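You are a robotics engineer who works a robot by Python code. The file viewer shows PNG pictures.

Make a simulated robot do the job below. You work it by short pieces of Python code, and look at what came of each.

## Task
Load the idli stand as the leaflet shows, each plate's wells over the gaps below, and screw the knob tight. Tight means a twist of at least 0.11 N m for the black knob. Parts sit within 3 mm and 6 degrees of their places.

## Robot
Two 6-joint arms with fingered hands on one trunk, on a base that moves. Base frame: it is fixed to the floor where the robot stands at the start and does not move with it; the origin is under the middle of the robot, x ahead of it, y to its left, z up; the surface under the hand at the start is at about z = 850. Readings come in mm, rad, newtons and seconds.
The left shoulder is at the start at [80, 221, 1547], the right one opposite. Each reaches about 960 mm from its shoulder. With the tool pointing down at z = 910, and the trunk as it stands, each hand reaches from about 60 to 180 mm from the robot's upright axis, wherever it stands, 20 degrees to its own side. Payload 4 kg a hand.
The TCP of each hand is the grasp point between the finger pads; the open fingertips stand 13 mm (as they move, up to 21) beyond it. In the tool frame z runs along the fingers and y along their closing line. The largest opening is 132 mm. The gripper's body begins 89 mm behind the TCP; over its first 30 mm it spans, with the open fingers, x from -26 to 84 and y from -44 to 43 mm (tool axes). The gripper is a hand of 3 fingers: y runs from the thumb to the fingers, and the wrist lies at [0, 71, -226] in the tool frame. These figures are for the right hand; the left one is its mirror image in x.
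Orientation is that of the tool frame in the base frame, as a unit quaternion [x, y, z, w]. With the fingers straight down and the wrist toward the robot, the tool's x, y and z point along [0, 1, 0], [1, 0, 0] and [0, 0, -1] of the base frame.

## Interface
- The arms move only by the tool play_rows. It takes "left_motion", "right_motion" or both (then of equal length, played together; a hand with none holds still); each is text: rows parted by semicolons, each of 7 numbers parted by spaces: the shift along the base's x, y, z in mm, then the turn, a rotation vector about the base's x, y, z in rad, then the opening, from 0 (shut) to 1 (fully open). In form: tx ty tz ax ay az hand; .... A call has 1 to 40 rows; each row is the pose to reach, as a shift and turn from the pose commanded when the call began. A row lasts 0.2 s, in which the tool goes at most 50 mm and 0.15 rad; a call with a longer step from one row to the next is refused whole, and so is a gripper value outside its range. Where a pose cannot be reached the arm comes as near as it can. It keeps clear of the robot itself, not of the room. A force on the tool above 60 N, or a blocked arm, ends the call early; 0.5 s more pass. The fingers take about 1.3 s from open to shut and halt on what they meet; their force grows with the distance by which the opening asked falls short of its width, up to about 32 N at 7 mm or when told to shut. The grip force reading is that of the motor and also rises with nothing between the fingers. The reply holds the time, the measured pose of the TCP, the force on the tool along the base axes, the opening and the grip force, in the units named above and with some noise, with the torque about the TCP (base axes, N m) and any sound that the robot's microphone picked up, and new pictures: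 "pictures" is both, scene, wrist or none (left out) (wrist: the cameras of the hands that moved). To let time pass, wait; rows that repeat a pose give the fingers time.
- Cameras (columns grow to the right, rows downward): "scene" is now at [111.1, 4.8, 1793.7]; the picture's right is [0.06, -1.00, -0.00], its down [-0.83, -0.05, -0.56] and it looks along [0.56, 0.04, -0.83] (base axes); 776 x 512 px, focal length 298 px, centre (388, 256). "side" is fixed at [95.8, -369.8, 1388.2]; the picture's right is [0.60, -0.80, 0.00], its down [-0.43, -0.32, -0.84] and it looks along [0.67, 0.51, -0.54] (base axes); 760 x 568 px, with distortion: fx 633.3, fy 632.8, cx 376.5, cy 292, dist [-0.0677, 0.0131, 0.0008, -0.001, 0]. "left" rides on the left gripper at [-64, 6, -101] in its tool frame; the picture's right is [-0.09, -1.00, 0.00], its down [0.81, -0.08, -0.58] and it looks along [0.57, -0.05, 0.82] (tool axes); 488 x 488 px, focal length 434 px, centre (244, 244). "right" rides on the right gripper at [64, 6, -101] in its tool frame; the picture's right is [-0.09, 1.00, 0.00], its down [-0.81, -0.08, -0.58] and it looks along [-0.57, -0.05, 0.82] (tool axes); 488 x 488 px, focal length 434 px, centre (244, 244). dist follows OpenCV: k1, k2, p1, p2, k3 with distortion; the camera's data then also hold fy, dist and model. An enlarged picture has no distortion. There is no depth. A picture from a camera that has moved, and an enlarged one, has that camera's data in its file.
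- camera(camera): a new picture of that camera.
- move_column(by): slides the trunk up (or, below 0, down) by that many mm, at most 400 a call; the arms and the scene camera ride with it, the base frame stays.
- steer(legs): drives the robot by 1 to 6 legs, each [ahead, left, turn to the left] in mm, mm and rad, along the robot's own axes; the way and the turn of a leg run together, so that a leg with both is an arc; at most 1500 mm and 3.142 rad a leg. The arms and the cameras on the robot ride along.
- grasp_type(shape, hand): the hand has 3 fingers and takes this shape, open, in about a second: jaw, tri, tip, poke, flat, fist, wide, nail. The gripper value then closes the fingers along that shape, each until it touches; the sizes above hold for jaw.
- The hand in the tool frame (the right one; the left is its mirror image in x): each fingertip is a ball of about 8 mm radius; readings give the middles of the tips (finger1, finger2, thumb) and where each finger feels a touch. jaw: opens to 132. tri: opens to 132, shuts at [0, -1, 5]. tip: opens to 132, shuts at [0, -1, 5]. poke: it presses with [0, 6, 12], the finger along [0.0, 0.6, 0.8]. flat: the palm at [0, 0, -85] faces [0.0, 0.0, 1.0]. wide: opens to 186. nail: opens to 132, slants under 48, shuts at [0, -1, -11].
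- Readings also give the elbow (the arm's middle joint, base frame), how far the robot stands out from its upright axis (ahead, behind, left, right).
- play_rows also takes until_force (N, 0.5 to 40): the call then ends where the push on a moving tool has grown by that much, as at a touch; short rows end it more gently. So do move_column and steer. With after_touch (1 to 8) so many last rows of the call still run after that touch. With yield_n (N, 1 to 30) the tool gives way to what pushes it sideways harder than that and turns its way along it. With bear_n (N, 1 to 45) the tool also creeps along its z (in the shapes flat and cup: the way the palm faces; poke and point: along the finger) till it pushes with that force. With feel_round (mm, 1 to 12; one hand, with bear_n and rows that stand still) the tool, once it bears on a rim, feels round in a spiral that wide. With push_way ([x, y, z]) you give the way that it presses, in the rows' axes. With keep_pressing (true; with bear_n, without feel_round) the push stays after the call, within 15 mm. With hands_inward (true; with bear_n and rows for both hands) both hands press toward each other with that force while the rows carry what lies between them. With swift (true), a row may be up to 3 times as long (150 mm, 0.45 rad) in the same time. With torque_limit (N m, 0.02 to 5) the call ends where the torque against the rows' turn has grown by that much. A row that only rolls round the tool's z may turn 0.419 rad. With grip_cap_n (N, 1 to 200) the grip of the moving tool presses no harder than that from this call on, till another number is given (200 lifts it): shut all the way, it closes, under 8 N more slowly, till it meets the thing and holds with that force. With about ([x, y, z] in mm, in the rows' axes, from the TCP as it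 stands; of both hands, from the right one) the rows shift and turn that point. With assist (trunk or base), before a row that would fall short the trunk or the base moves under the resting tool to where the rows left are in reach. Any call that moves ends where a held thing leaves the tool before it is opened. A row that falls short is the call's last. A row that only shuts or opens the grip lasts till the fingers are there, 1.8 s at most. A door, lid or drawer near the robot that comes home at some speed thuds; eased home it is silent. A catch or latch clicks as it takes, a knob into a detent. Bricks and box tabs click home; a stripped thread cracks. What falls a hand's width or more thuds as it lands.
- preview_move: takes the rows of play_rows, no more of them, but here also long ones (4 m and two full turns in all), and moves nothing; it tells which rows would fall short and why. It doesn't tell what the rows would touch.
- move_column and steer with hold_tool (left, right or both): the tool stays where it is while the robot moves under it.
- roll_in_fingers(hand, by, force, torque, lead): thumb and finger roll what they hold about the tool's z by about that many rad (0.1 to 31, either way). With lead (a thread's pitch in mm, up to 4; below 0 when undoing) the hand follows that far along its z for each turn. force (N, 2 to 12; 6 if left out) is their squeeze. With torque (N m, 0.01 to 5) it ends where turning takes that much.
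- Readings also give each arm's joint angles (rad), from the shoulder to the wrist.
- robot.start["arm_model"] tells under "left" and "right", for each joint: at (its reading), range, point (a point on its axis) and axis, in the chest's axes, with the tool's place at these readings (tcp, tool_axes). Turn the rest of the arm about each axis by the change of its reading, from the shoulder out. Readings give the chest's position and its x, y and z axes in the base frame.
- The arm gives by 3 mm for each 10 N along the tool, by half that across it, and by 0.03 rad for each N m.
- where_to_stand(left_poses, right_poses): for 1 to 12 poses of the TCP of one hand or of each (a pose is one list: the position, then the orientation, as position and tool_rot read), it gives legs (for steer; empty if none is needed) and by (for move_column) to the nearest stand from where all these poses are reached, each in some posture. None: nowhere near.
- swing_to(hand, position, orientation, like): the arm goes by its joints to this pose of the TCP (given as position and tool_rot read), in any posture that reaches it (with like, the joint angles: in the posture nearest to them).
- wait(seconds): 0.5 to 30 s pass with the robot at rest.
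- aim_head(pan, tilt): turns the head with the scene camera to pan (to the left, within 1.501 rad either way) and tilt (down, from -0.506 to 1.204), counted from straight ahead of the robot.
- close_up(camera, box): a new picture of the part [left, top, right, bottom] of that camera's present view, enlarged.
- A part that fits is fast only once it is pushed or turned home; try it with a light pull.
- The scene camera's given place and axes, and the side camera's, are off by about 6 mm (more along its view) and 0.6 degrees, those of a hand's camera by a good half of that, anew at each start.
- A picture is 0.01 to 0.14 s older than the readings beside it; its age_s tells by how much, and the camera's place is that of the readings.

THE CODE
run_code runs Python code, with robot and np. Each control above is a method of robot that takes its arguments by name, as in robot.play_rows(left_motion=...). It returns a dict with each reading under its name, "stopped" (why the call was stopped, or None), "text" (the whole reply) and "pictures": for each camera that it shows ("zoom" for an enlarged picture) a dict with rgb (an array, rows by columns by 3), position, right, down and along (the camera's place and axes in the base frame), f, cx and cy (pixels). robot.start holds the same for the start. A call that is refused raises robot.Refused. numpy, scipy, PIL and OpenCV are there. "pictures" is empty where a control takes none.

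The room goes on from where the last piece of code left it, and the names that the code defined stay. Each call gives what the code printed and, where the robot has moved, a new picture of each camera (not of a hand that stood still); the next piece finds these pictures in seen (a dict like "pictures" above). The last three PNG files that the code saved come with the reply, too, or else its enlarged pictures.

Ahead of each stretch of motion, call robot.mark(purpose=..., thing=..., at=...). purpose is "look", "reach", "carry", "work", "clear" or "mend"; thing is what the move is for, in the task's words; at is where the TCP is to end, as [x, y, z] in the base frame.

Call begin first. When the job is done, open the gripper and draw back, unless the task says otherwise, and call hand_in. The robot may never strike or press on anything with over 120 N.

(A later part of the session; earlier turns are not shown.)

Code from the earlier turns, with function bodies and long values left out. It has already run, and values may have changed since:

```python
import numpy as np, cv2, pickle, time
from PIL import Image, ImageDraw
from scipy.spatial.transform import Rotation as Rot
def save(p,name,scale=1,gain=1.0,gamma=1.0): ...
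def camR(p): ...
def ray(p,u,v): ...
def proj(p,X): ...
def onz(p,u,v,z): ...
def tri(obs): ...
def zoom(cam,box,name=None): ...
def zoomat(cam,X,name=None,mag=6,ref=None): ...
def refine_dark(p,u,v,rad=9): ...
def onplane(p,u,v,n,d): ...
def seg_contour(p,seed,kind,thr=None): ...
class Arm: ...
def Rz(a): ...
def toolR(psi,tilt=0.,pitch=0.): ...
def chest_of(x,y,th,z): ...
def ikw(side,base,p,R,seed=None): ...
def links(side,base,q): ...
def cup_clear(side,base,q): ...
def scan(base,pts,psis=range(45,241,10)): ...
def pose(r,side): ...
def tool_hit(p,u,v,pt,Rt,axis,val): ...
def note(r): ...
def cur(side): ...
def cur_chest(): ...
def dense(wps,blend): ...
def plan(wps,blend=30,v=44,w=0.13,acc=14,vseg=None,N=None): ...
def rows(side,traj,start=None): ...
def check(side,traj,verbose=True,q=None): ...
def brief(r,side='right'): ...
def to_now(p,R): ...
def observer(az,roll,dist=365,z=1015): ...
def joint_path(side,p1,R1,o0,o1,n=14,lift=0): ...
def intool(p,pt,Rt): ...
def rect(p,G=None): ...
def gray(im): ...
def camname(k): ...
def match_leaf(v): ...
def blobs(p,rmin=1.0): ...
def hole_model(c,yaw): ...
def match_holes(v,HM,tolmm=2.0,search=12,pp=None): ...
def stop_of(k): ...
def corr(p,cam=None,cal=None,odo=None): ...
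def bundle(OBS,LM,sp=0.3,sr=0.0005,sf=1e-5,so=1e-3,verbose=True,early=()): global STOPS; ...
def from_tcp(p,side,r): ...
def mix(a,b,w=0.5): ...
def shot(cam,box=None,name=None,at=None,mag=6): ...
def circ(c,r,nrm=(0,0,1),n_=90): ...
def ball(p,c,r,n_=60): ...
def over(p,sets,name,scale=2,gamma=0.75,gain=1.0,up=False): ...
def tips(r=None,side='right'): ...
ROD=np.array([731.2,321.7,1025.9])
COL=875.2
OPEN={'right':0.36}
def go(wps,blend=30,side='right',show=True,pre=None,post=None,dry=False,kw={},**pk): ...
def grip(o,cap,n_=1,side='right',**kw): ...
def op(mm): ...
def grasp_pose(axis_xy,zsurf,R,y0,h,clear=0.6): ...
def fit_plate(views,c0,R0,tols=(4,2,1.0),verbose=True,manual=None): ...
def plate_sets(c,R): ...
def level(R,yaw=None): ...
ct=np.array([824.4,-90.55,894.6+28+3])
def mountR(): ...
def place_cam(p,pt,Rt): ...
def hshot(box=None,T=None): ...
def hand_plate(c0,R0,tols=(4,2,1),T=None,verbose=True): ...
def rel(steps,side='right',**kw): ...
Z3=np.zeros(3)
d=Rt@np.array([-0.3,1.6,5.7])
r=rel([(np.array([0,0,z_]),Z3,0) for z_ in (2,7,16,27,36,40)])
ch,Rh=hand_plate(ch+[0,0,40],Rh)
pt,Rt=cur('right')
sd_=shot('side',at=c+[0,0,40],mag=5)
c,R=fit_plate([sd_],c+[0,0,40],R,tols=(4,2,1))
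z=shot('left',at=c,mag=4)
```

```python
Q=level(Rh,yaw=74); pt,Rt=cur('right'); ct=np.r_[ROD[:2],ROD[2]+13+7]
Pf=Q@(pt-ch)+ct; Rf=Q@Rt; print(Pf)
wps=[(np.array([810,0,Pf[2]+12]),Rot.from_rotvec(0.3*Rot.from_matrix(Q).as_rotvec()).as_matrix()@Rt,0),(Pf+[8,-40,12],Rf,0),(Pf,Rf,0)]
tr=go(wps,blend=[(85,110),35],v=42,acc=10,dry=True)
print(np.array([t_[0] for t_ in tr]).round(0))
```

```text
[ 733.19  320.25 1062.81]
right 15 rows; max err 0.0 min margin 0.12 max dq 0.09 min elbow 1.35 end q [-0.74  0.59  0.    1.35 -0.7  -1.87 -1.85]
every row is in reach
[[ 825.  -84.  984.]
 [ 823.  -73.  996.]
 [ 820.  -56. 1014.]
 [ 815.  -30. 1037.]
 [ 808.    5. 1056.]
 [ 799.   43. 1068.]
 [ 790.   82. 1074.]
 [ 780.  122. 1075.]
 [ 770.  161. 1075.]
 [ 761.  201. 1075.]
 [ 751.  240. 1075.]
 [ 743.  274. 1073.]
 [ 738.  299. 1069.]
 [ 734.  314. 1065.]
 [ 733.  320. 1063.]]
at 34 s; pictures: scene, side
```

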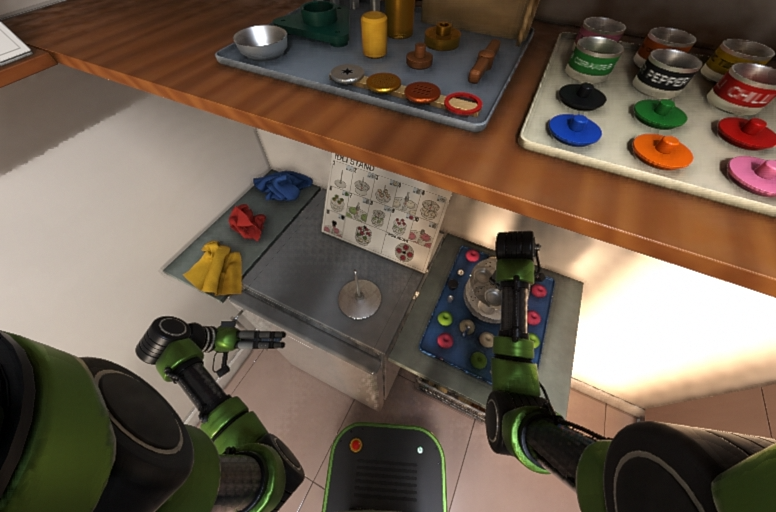

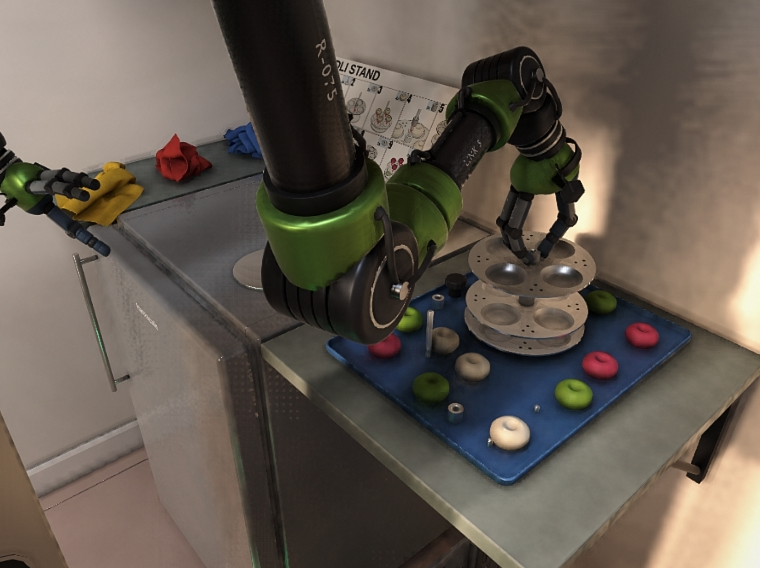

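```python
r=go(wps,blend=[(85,110),35],v=42,acc=10)
pt,Rt=cur('right'); ch,Rh=hand_plate(ct,Q@Rh); print('hub in tool',Rt.T@(ch+15*Rh[:,2]-pt),'n',Rt.T@Rh[:,2]*1000)
sd_=shot('side',at=ct,mag=6); c,R=fit_plate([sd_],ch,Rh,tols=(4,2,1)); over(sd_,plate_sets(c,R)+[circ(ROD,4)],'c.png',1.6)
z=shot('left',at=ROD+[0,0,5],mag=6); over(z,[circ(c-13*R[:,2],11,R[:,2]),circ(c-13*R[:,2],4.6,R[:,2]),circ(ROD,2.8),circ(ROD-[0,0,18],4)],'b.png',2.5,up=True)
```

```text
right 15 rows; max err 0.0 min margin 0.12 max dq 0.09 min elbow 1.35 end q [-0.74  0.59  0.    1.35 -0.7  -1.87 -1.85]
t 37.9 stopped None | p [ 732.2  319.2 1064.1] F [0.2, 0.1, -0.3] T [-0.03, 0.02, -0.04] open 13.2 grip 7.8
    right_touch: [[7.0, 10.3, 5.1], [-7.2, 9.1, 4.5], [0.6, -7.6, 3.6]]
   off [-0.99 -1.05  1.29] [-4.11  1.12 -2.87]
plate c [ 730.21  320.68 1047.27] normal(deg) [0.12 0.62] wells at 74.5 n [1, 0, 3, 0] rms 0.00
hub in tool [-0.2  2.5  1.9] n [  20.44   33.45 -999.23]
plate c [ 729.68  318.63 1047.52] normal(deg) [0.08 0.64] wells at 74.4 n [3] rms 0.00
at 38 s; pictures: scene, right, side, c.png, b.png
```

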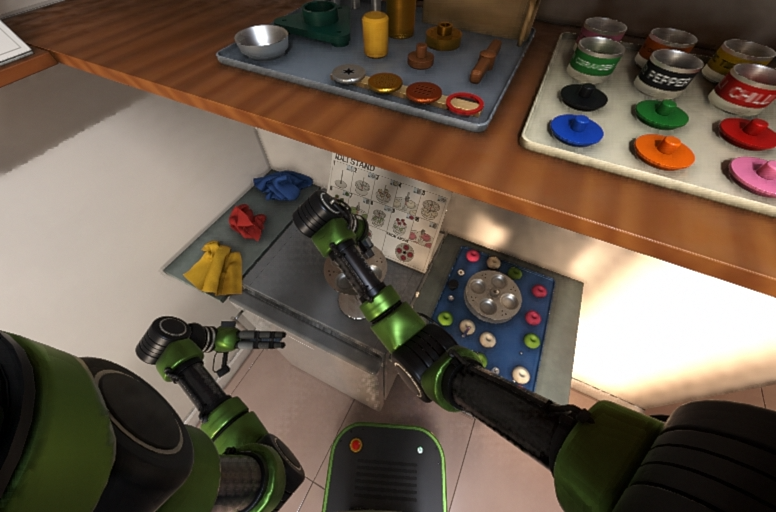

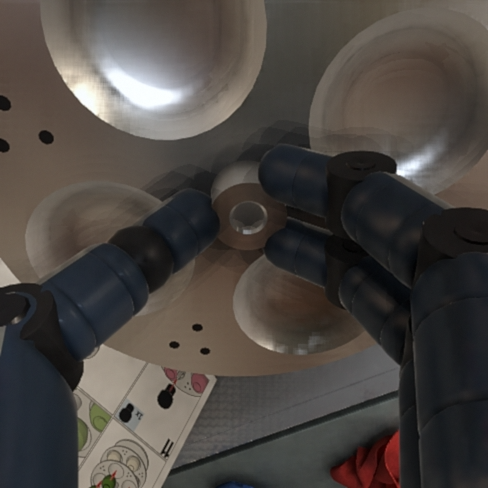

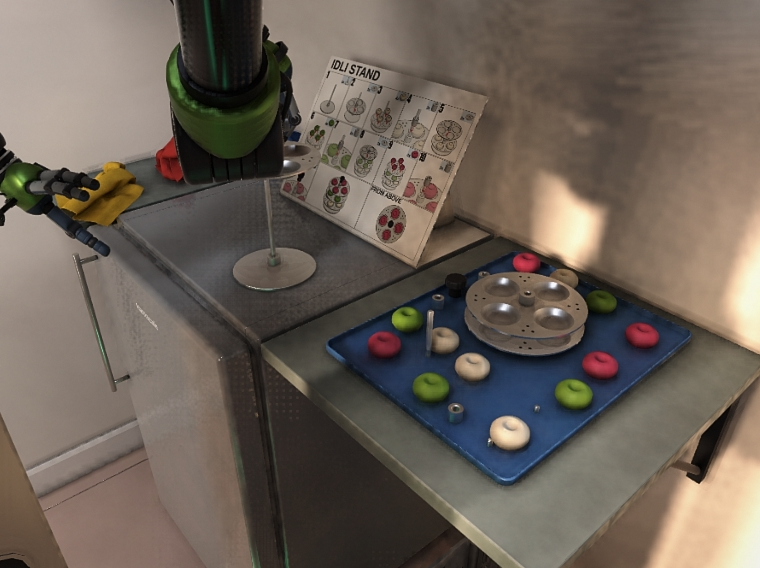

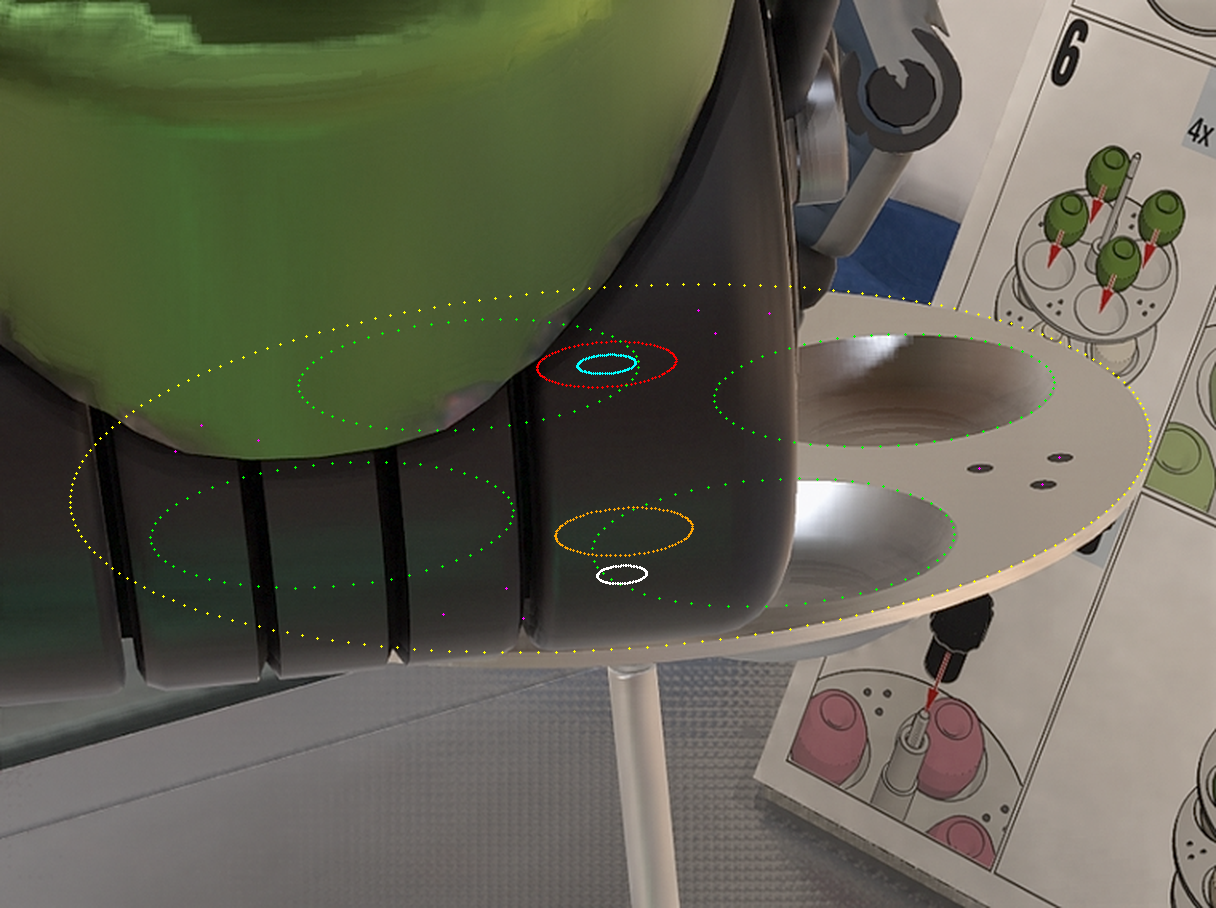

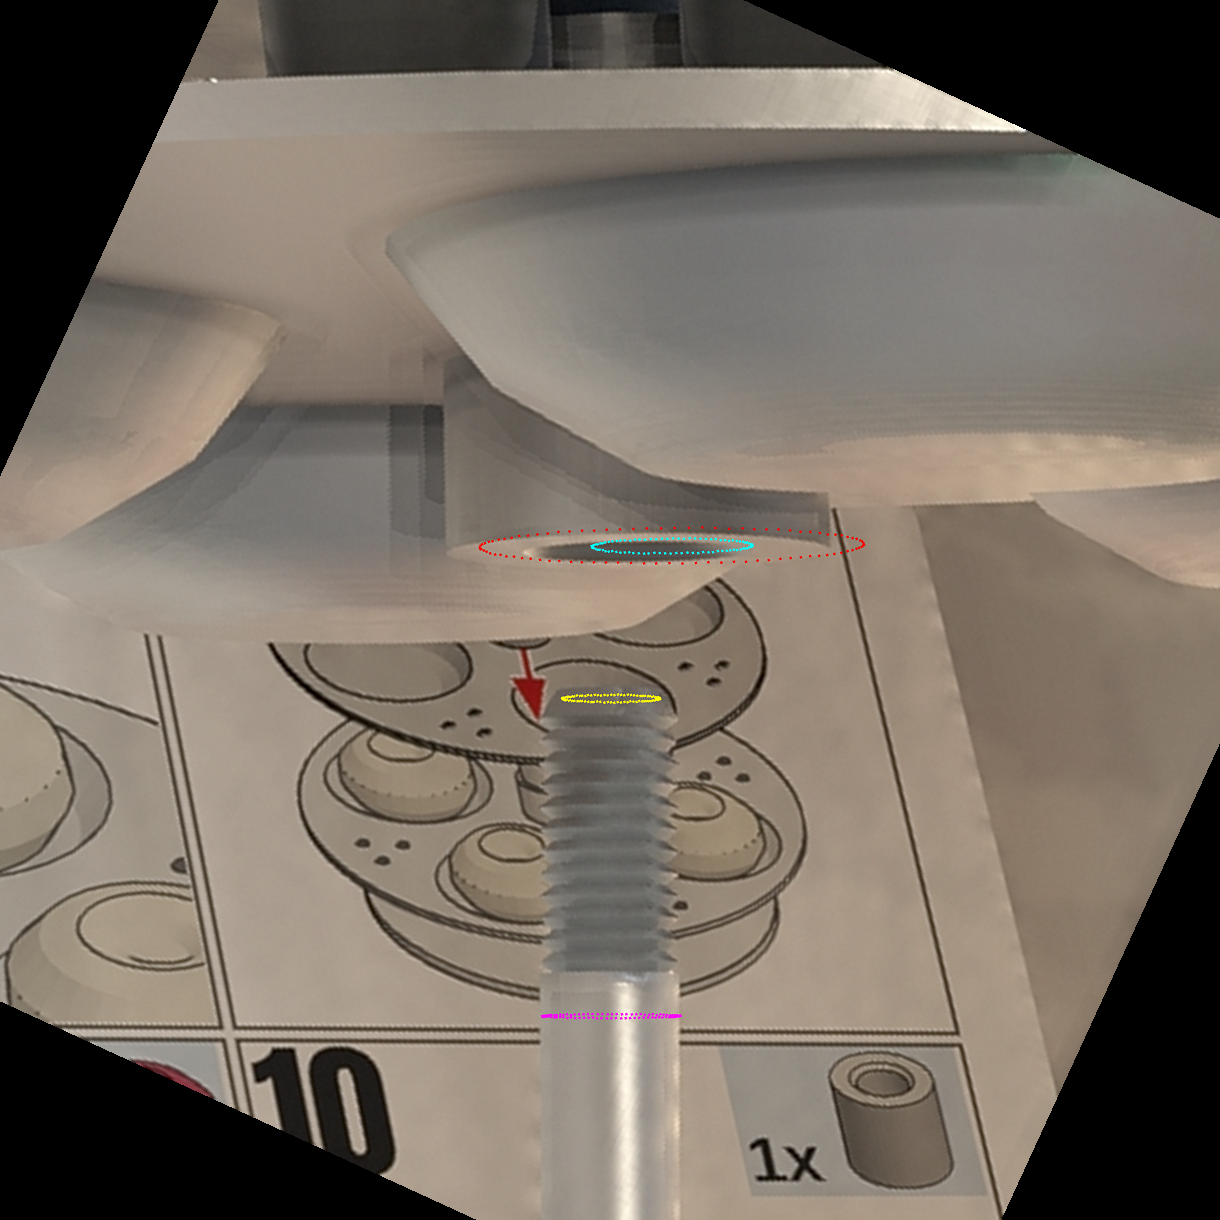

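```python
def upright(p,centre,w=40,h=40,ppm=20):
    """view of a vertical plane through centre, facing the camera"""
    d=np.array(centre)-p['position']; rt=np.cross(d,[0,0,1.]); rt/=np.linalg.norm(rt)
    gx,gy=np.meshgrid((np.arange(int(w*ppm))+.5)/ppm-w/2,(np.arange(int(h*ppm))+.5)/ppm-h/2)
    G=np.array(centre)+gx[...,None]*rt-gy[...,None]*np.array([0,0,1.]); return rect(p,G),rt
def ruler(im,ppm,name,gamma=0.75,step=5):
    a=np.clip(255*(im/255.)**gamma,0,255).astype(np.uint8); I=Image.fromarray(a); d=ImageDraw.Draw(I); H_,W=a.shape[:2]
    for x in range(-100,101):
        u=W/2+x*ppm
        if 0<=u<W:
            d.line([u,0,u,14 if x%step==0 else 6],fill='yellow'); d.line([u,H_-(14 if x%step==0 else 6),u,H_],fill='yellow')
            if x%step==0: d.text((u+2,14),str(x),fill='yellow')
        v=H_/2-x*ppm
        if 0<=v<H_:
            d.line([0,v,14 if x%step==0 else 6,v],fill='yellow')
            if x%step==0: d.text((16,v-5),str(x),fill='yellow')
    for v in range(0,H_,12): d.line([W/2,v,W/2,v+3],fill='cyan')
    if name: I.save(name)
    return np.asarray(I)
rv=Rot.from_matrix(level(Rh)).as_rotvec(); d=np.array([0.25,1.7,-5.8])
r=rel([(d*f,rv*f,0) for f in (0.35,0.8,1)],about=[-2,1.5,-30])
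pt,Rt=cur('right'); ch,Rh=hand_plate(ch+d,Rh); print('hub in tool',Rt.T@(ch+15*Rh[:,2]-pt),'n',Rt.T@Rh[:,2]*1000)
sd_=shot('side',at=ct,mag=6); c,R=fit_plate([sd_],ch,Rh,tols=(4,2,1)); print('side lateral',(c-13*R[:,2]-ROD)@np.array([0.736,-0.677,0]))
z=shot('left',at=ROD,mag=6); im,rtL=upright(z,ROD,50,36); ruler(im,20,'b.png'); print(rtL)
```

```text
t 39.0 stopped None | p [ 734.1  320.4 1057.6] F [-0.4, 0.1, -1.0] T [-0.02, -0.02, 0.0] open 13.4 grip 8.0
    right_touch: [[7.4, 9.2, 5.6], [-7.3, 9.0, 3.4], [0.5, -8.0, 3.6]]
plate c [ 732.1   321.71 1040.81] normal(deg) [2.31 0.26] wells at 75.2 n [1, 0, 3, 0] rms 0.00
hub in tool [-0.33  1.87  1.86] n [   1.71    5.22 -999.98]
plate c [ 735.65  323.7  1038.  ] normal(deg) [2.29 0.55] wells at 75.0 n [3] rms 0.00
side lateral 1.6210643109407963
[-0.56 -0.83  0.  ]
at 39 s; pictures: scene, right, side, b.png
```

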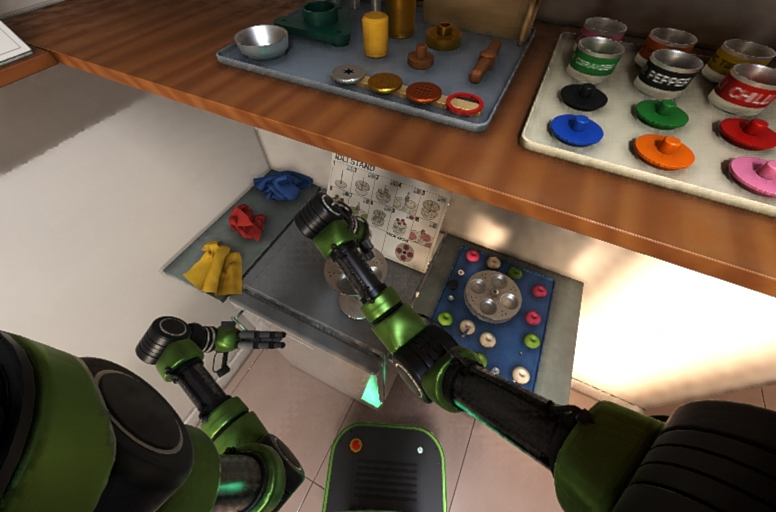

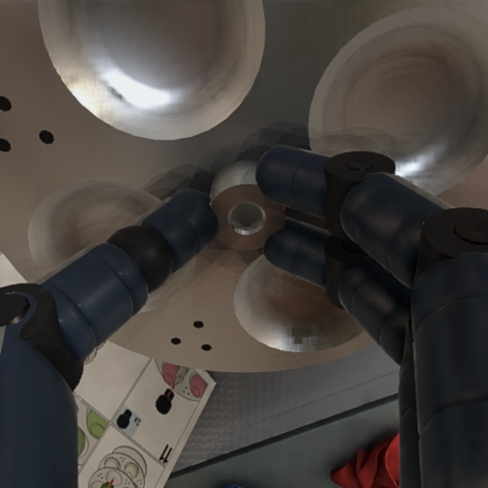

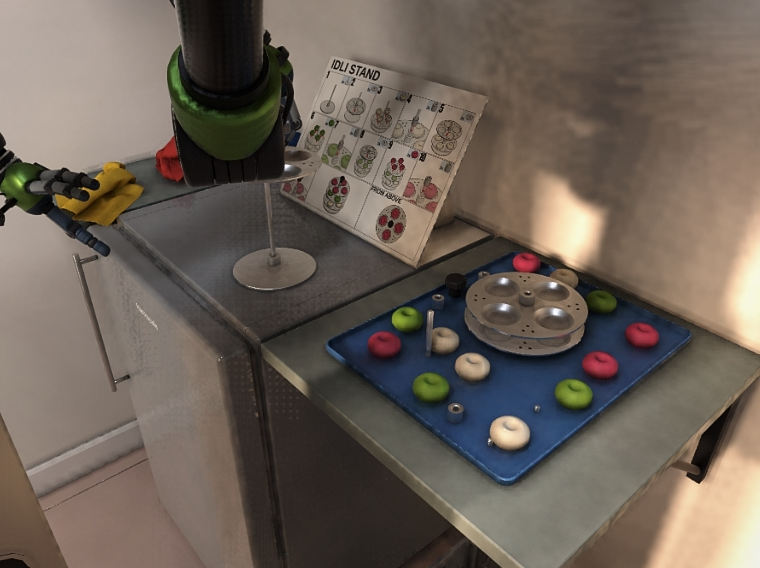

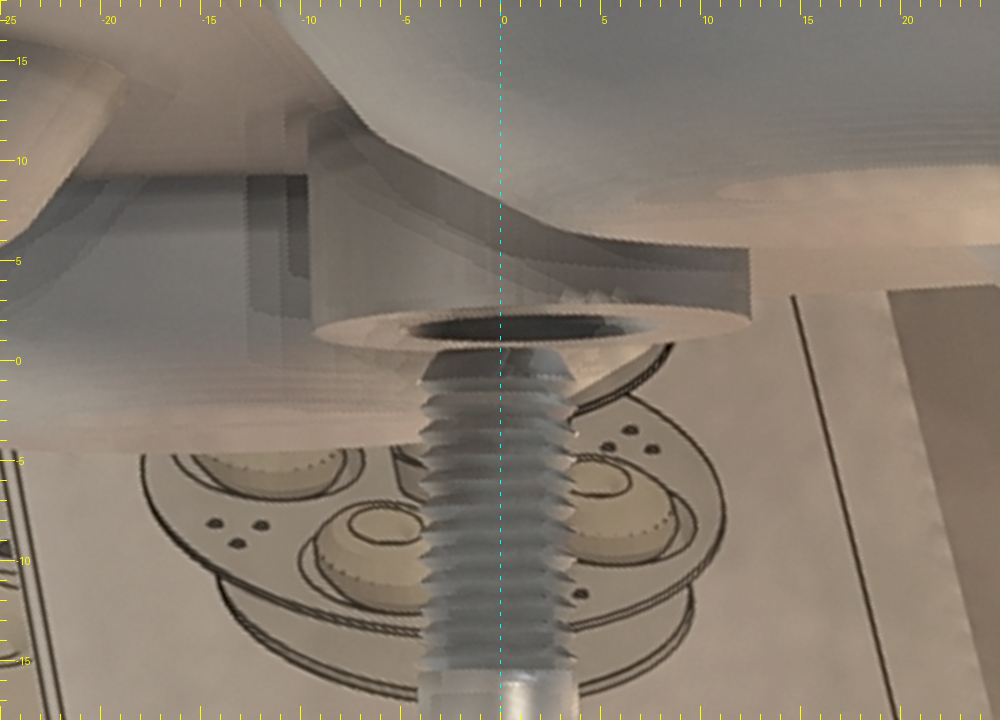

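```python
r=note(robot.wait(seconds=0.6)); brief(r)
def look_plate(c0,R0,name='b.png'):
    pt,Rt=cur('right'); ch,Rh=hand_plate(c0,R0); print('hub in tool',Rt.T@(ch+15*Rh[:,2]-pt),'n',Rt.T@Rh[:,2]*1000)
    sd_=shot('side',at=c0,mag=6); c,R=fit_plate([sd_],ch,Rh,tols=(4,2,1)); print('side lateral',(c-13*R[:,2]-ROD)@np.array([0.736,-0.677,0]))
    z=shot('left',at=ROD,mag=6); im,rtL=upright(z,ROD,50,36); ruler(im,20,name); return ch,Rh
ch,Rh=look_plate(ch,Rh)
```

```text
t 39.6 stopped None | p [ 734.3  320.4 1057.6] F [0.5, -0.3, -1.8] T [-0.01, -0.05, 0.03] open 13.4 grip 7.5
    left_mean force: [-0.15, -0.14, 0.13]
    right_mean force: [0.24, -0.41, -1.26]
    right_touch: [[7.3, 8.9, 4.2], [-6.7, 9.0, 4.7], [-0.2, -7.6, 4.1]]
plate c [ 732.37  321.75 1040.85] normal(deg) [2.17 0.12] wells at 75.0 n [1, 0, 3, 0] rms 0.00
hub in tool [-0.34  1.86  1.81] n [   1.63    4.   -999.99]
plate c [ 730.51  318.56 1041.11] normal(deg) [2.2  0.06] wells at 75.0 n [3] rms 0.00
side lateral 1.2614063738628354
at 40 s; pictures: scene, side, b.png
```

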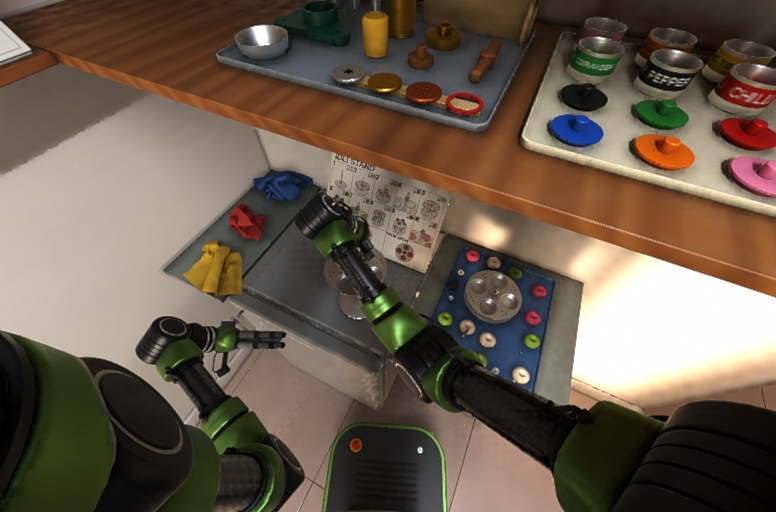

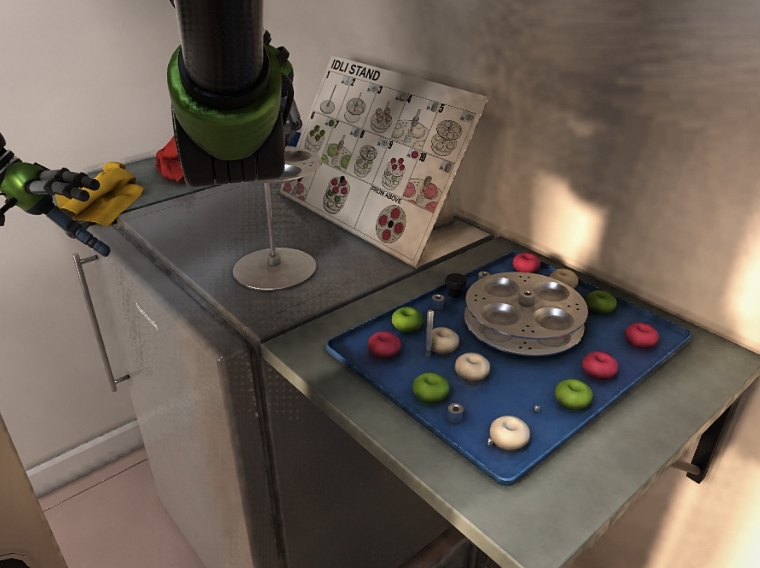

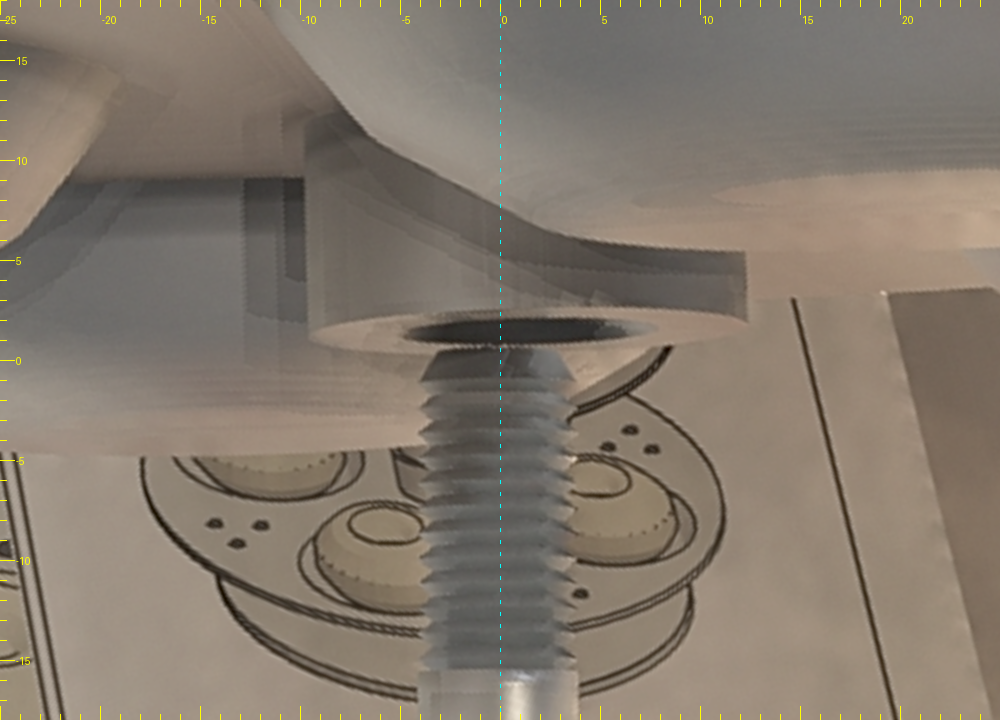

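```python
pt,Rt=cur('right'); rv=Rot.from_matrix(level(Rh,yaw=74)).as_rotvec(); d=np.array([0.0,1.8,0]); ab=ch-13*Rh[:,2]-pt; print(rv,ab)
r=rel([(d*f,rv*f,0) for f in (0.4,0.85,1)],about=list(map(float,ab)))
ch,Rh=look_plate(ch+d,level(Rh,74)@Rh)
```

```text
[ 0.   -0.04 -0.02] [ -2.42   1.32 -29.74]
t 40.4 stopped None | p [ 731.9  322.  1056.9] F [0.4, -0.3, -1.1] T [-0.02, -0.03, 0.01] open 13.4 grip 7.3
    right_touch: [[7.3, 8.9, 4.9], [-7.2, 8.8, 4.0], [0.0, -8.4, 3.8]]
plate c [ 730.6   323.46 1040.09] normal(deg) [ 0.16 -0.29] wells at 74.4 n [1, 0, 3, 0] rms 0.00
hub in tool [-0.33  1.83  1.83] n [    0.54     2.81 -1000.  ]
plate c [ 729.79  320.68 1040.44] normal(deg) [ 0.42 -0.15] wells at 74.8 n [3] rms 0.00
side lateral -0.4379207639940678
at 40 s; pictures: scene, side, b.png
```

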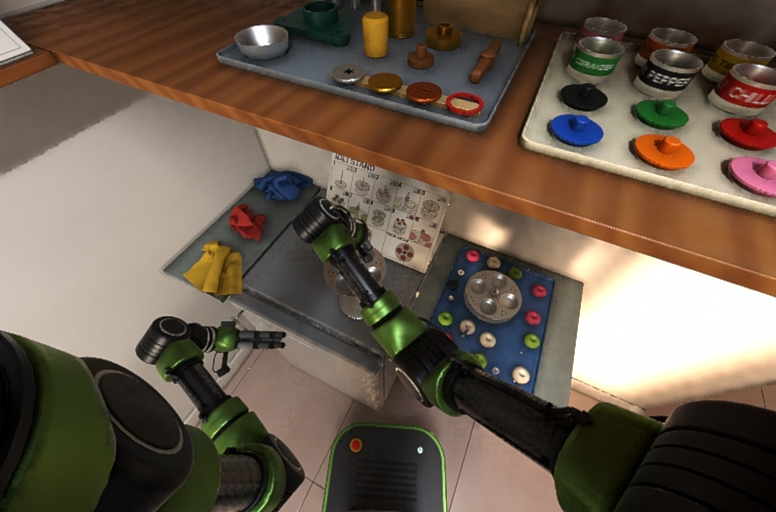

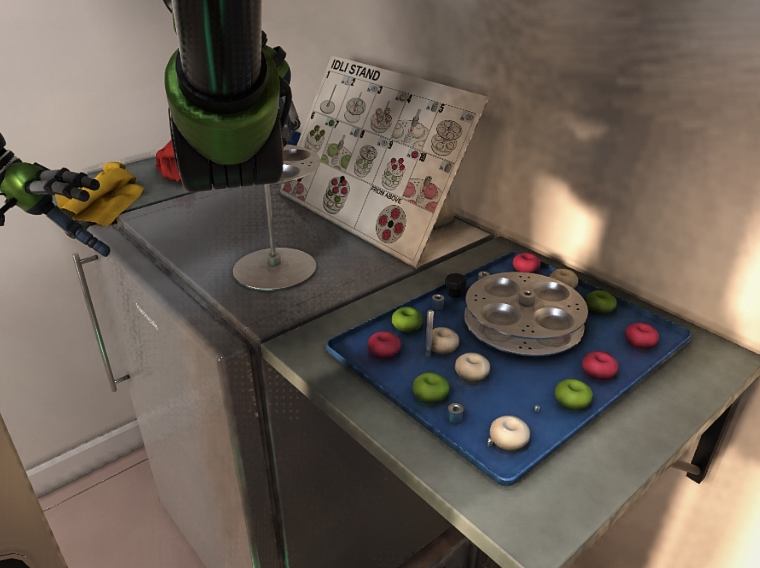

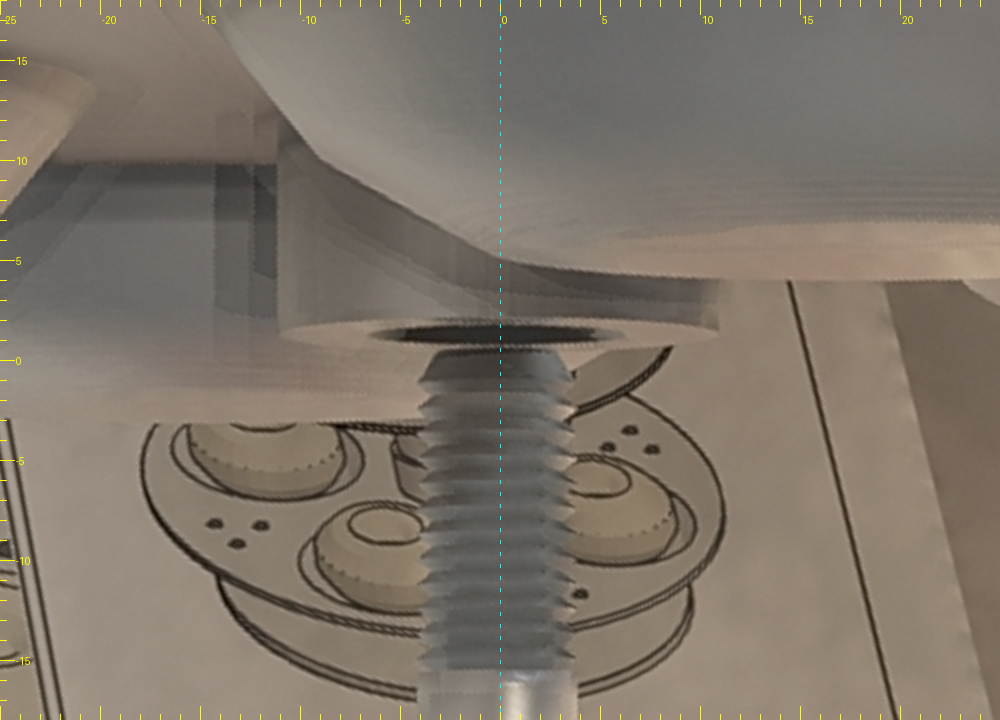

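```python
zs=[-2,-5,-9]+list(np.arange(-14,-105,-5.))+[-107,-108]
r=rel([(np.array([0.25,-0.2,z_]),Z3,0) for z_ in zs],until_force=3)
pt,Rt=cur('right'); ch,Rh=hand_plate(pt+Rt@[-0.33,1.83,16.83],Rh); print('hub in tool',Rt.T@(ch+15*Rh[:,2]-pt),'n',Rt.T@Rh[:,2]*1000)
z=shot('left',at=ROD-[0,0,55],mag=2.2); im,rtL=upright(z,ROD-[0,0,55],150,200,5); ruler(im,5,'b.png',step=10,gamma=0.6)
z=shot('side',at=ROD-[0,0,55],mag=4); save(z,'c.png',1.6,gamma=0.7)
```

```text
t 45.6 stopped None | p [732.6 321.1 948.5] F [0.6, 0.0, -1.5] T [0.01, -0.02, 0.0] open 13.6 grip 7.5
    right_touch: [[7.0, 9.1, 4.7], [-7.3, 9.2, 4.2], [-1.0, -8.9, 4.4]]
plate c [731.5  322.68 931.77] normal(deg) [ 0.09 -0.6 ] wells at 74.4 n [1, 0, 3, 0] rms 0.01
hub in tool [-0.47  1.71  1.75] n [   5.54    0.44 -999.98]
at 46 s; pictures: scene, right, side, b.png, c.png
```

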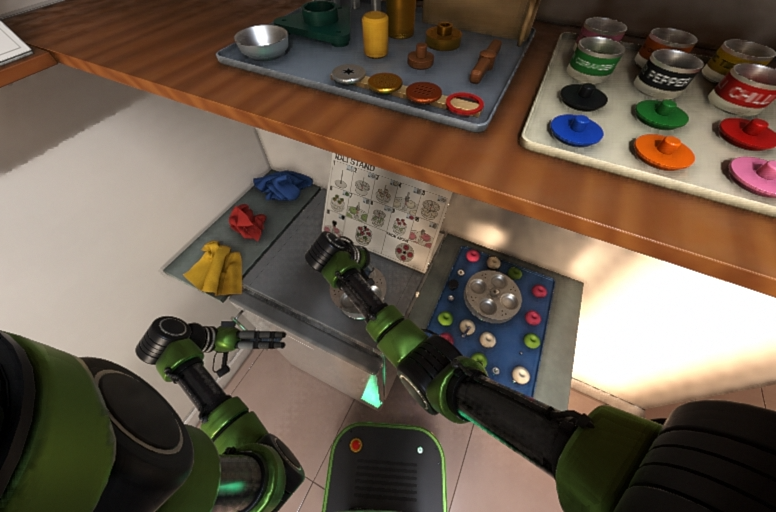

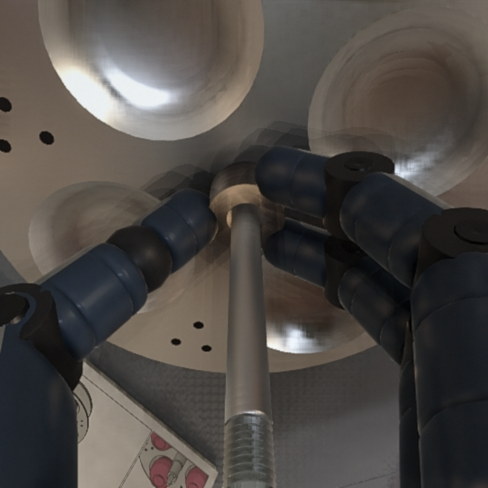

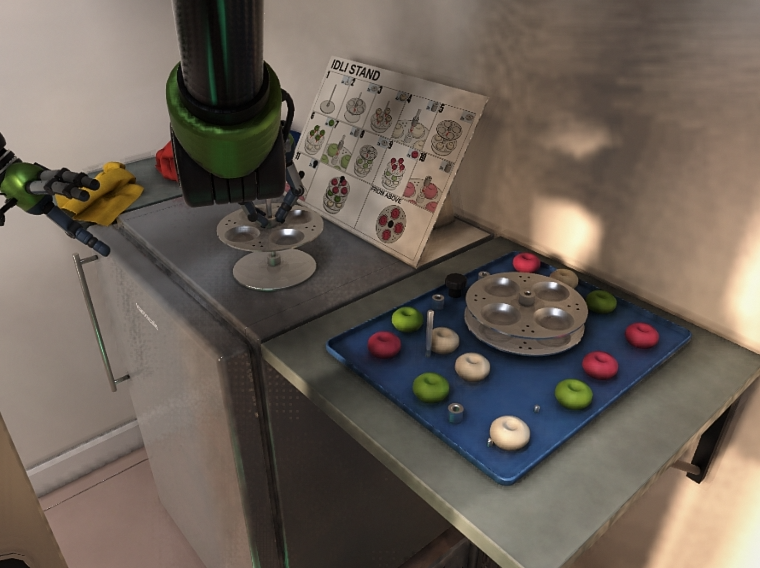

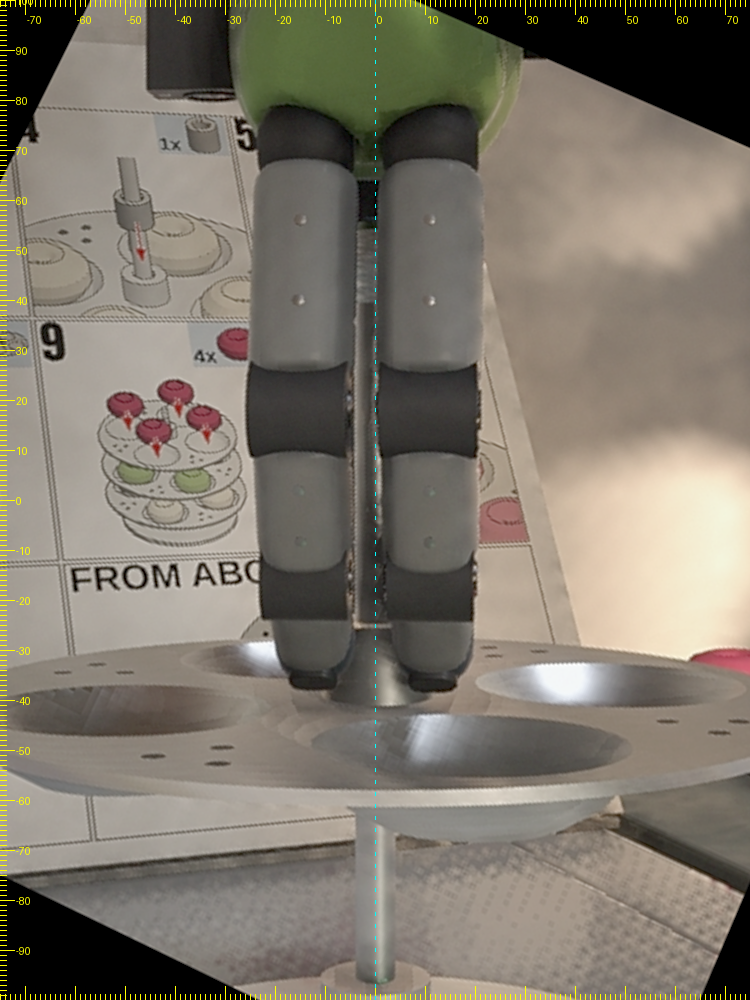

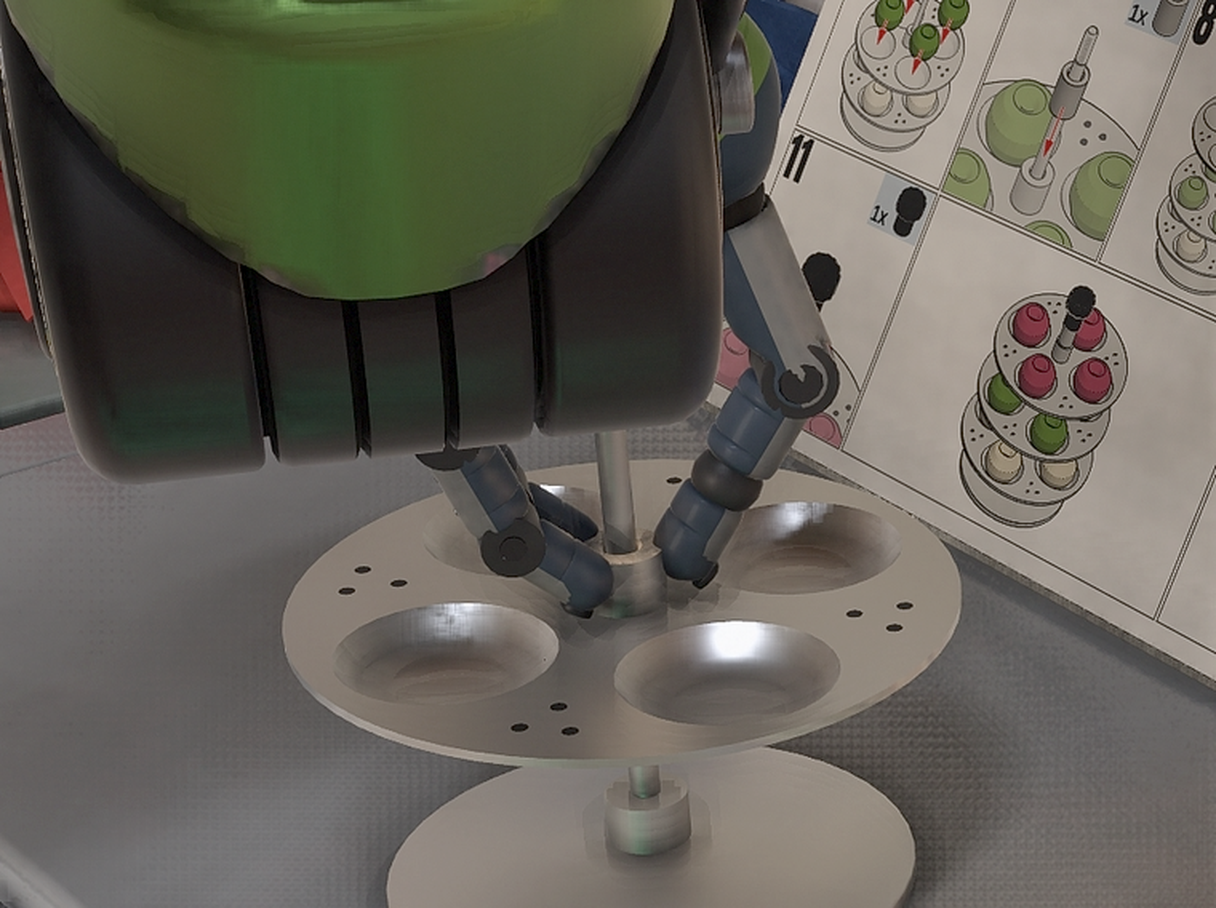

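```python
pt,Rt=cur('right'); Rn=Rt@Rot.from_rotvec([0,np.deg2rad(-19),0]).as_matrix()@Rot.from_rotvec([np.deg2rad(-6),0,0]).as_matrix()
rv=Rot.from_matrix(Rn@Rt.T).as_rotvec(); ab=Rt@np.array([-0.4,1.7,4.5]); print(rv,ab)
fs=[0.07,0.24,0.47,0.7,0.88,0.97,1]
check('right',[(pt+ab-Rot.from_rotvec(rv*f).as_matrix()@ab+[0,0,-6*f*f],Rot.from_rotvec(rv*f).as_matrix()@Rt,0) for f in fs])
r=rel([(np.array([0,0,-6*f*f]),rv*f,0) for f in fs],about=list(map(float,ab)),grip_cap_n=5); print(r['right_fingertips'])
sd_=shot('side',at=ROD-[0,0,110],mag=5); c,R=fit_plate([sd_],ch-[0,0,6],Rh,tols=(5,2,1)); print('tips in plate',(tips()-c)@R); over(sd_,plate_sets(c,R)+[circ(np.r_[ROD[:2],COL],11)],'c.png',1.6)
z=shot('left',at=ROD-[0,0,55],mag=2); im,rtL=upright(z,ROD-[0,0,55],170,220,5); ruler(im,5,'b.png',step=10,gamma=0.6)
```

```text
[ 0.33 -0.12  0.01] [-1.13  1.38 -4.49]
right 7 rows; max err 0.0 min margin 0.39 max dq 0.08 min elbow 1.14 end q [-0.71  0.31  0.    1.43 -0.58 -1.41 -1.51]
t 47.5 stopped None | p [731.7 319.4 942.4] F [0.7, -1.0, -1.1] T [-0.03, 0.0, 0.02] open 11.2 grip 5.0
    right_touch: [[6.8, 9.3, 6.4], [-7.4, 8.7, 7.1], [0.2, -8.6, 4.9]]
[[11.2, 12.5, 4.7], [-11.9, 13.3, 5.7], [0.1, -16.2, 4.0]]
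plate c [731.23 322.32 925.  ] normal(deg) [-0.75 -1.79] wells at 74.5 n [2] rms 0.00
tips in plate [[ -6.22  14.33  10.97]
 [ 14.82   6.73  16.89]
 [ -6.57 -16.43  12.01]]
at 47 s; pictures: scene, right, side, c.png, b.png
```

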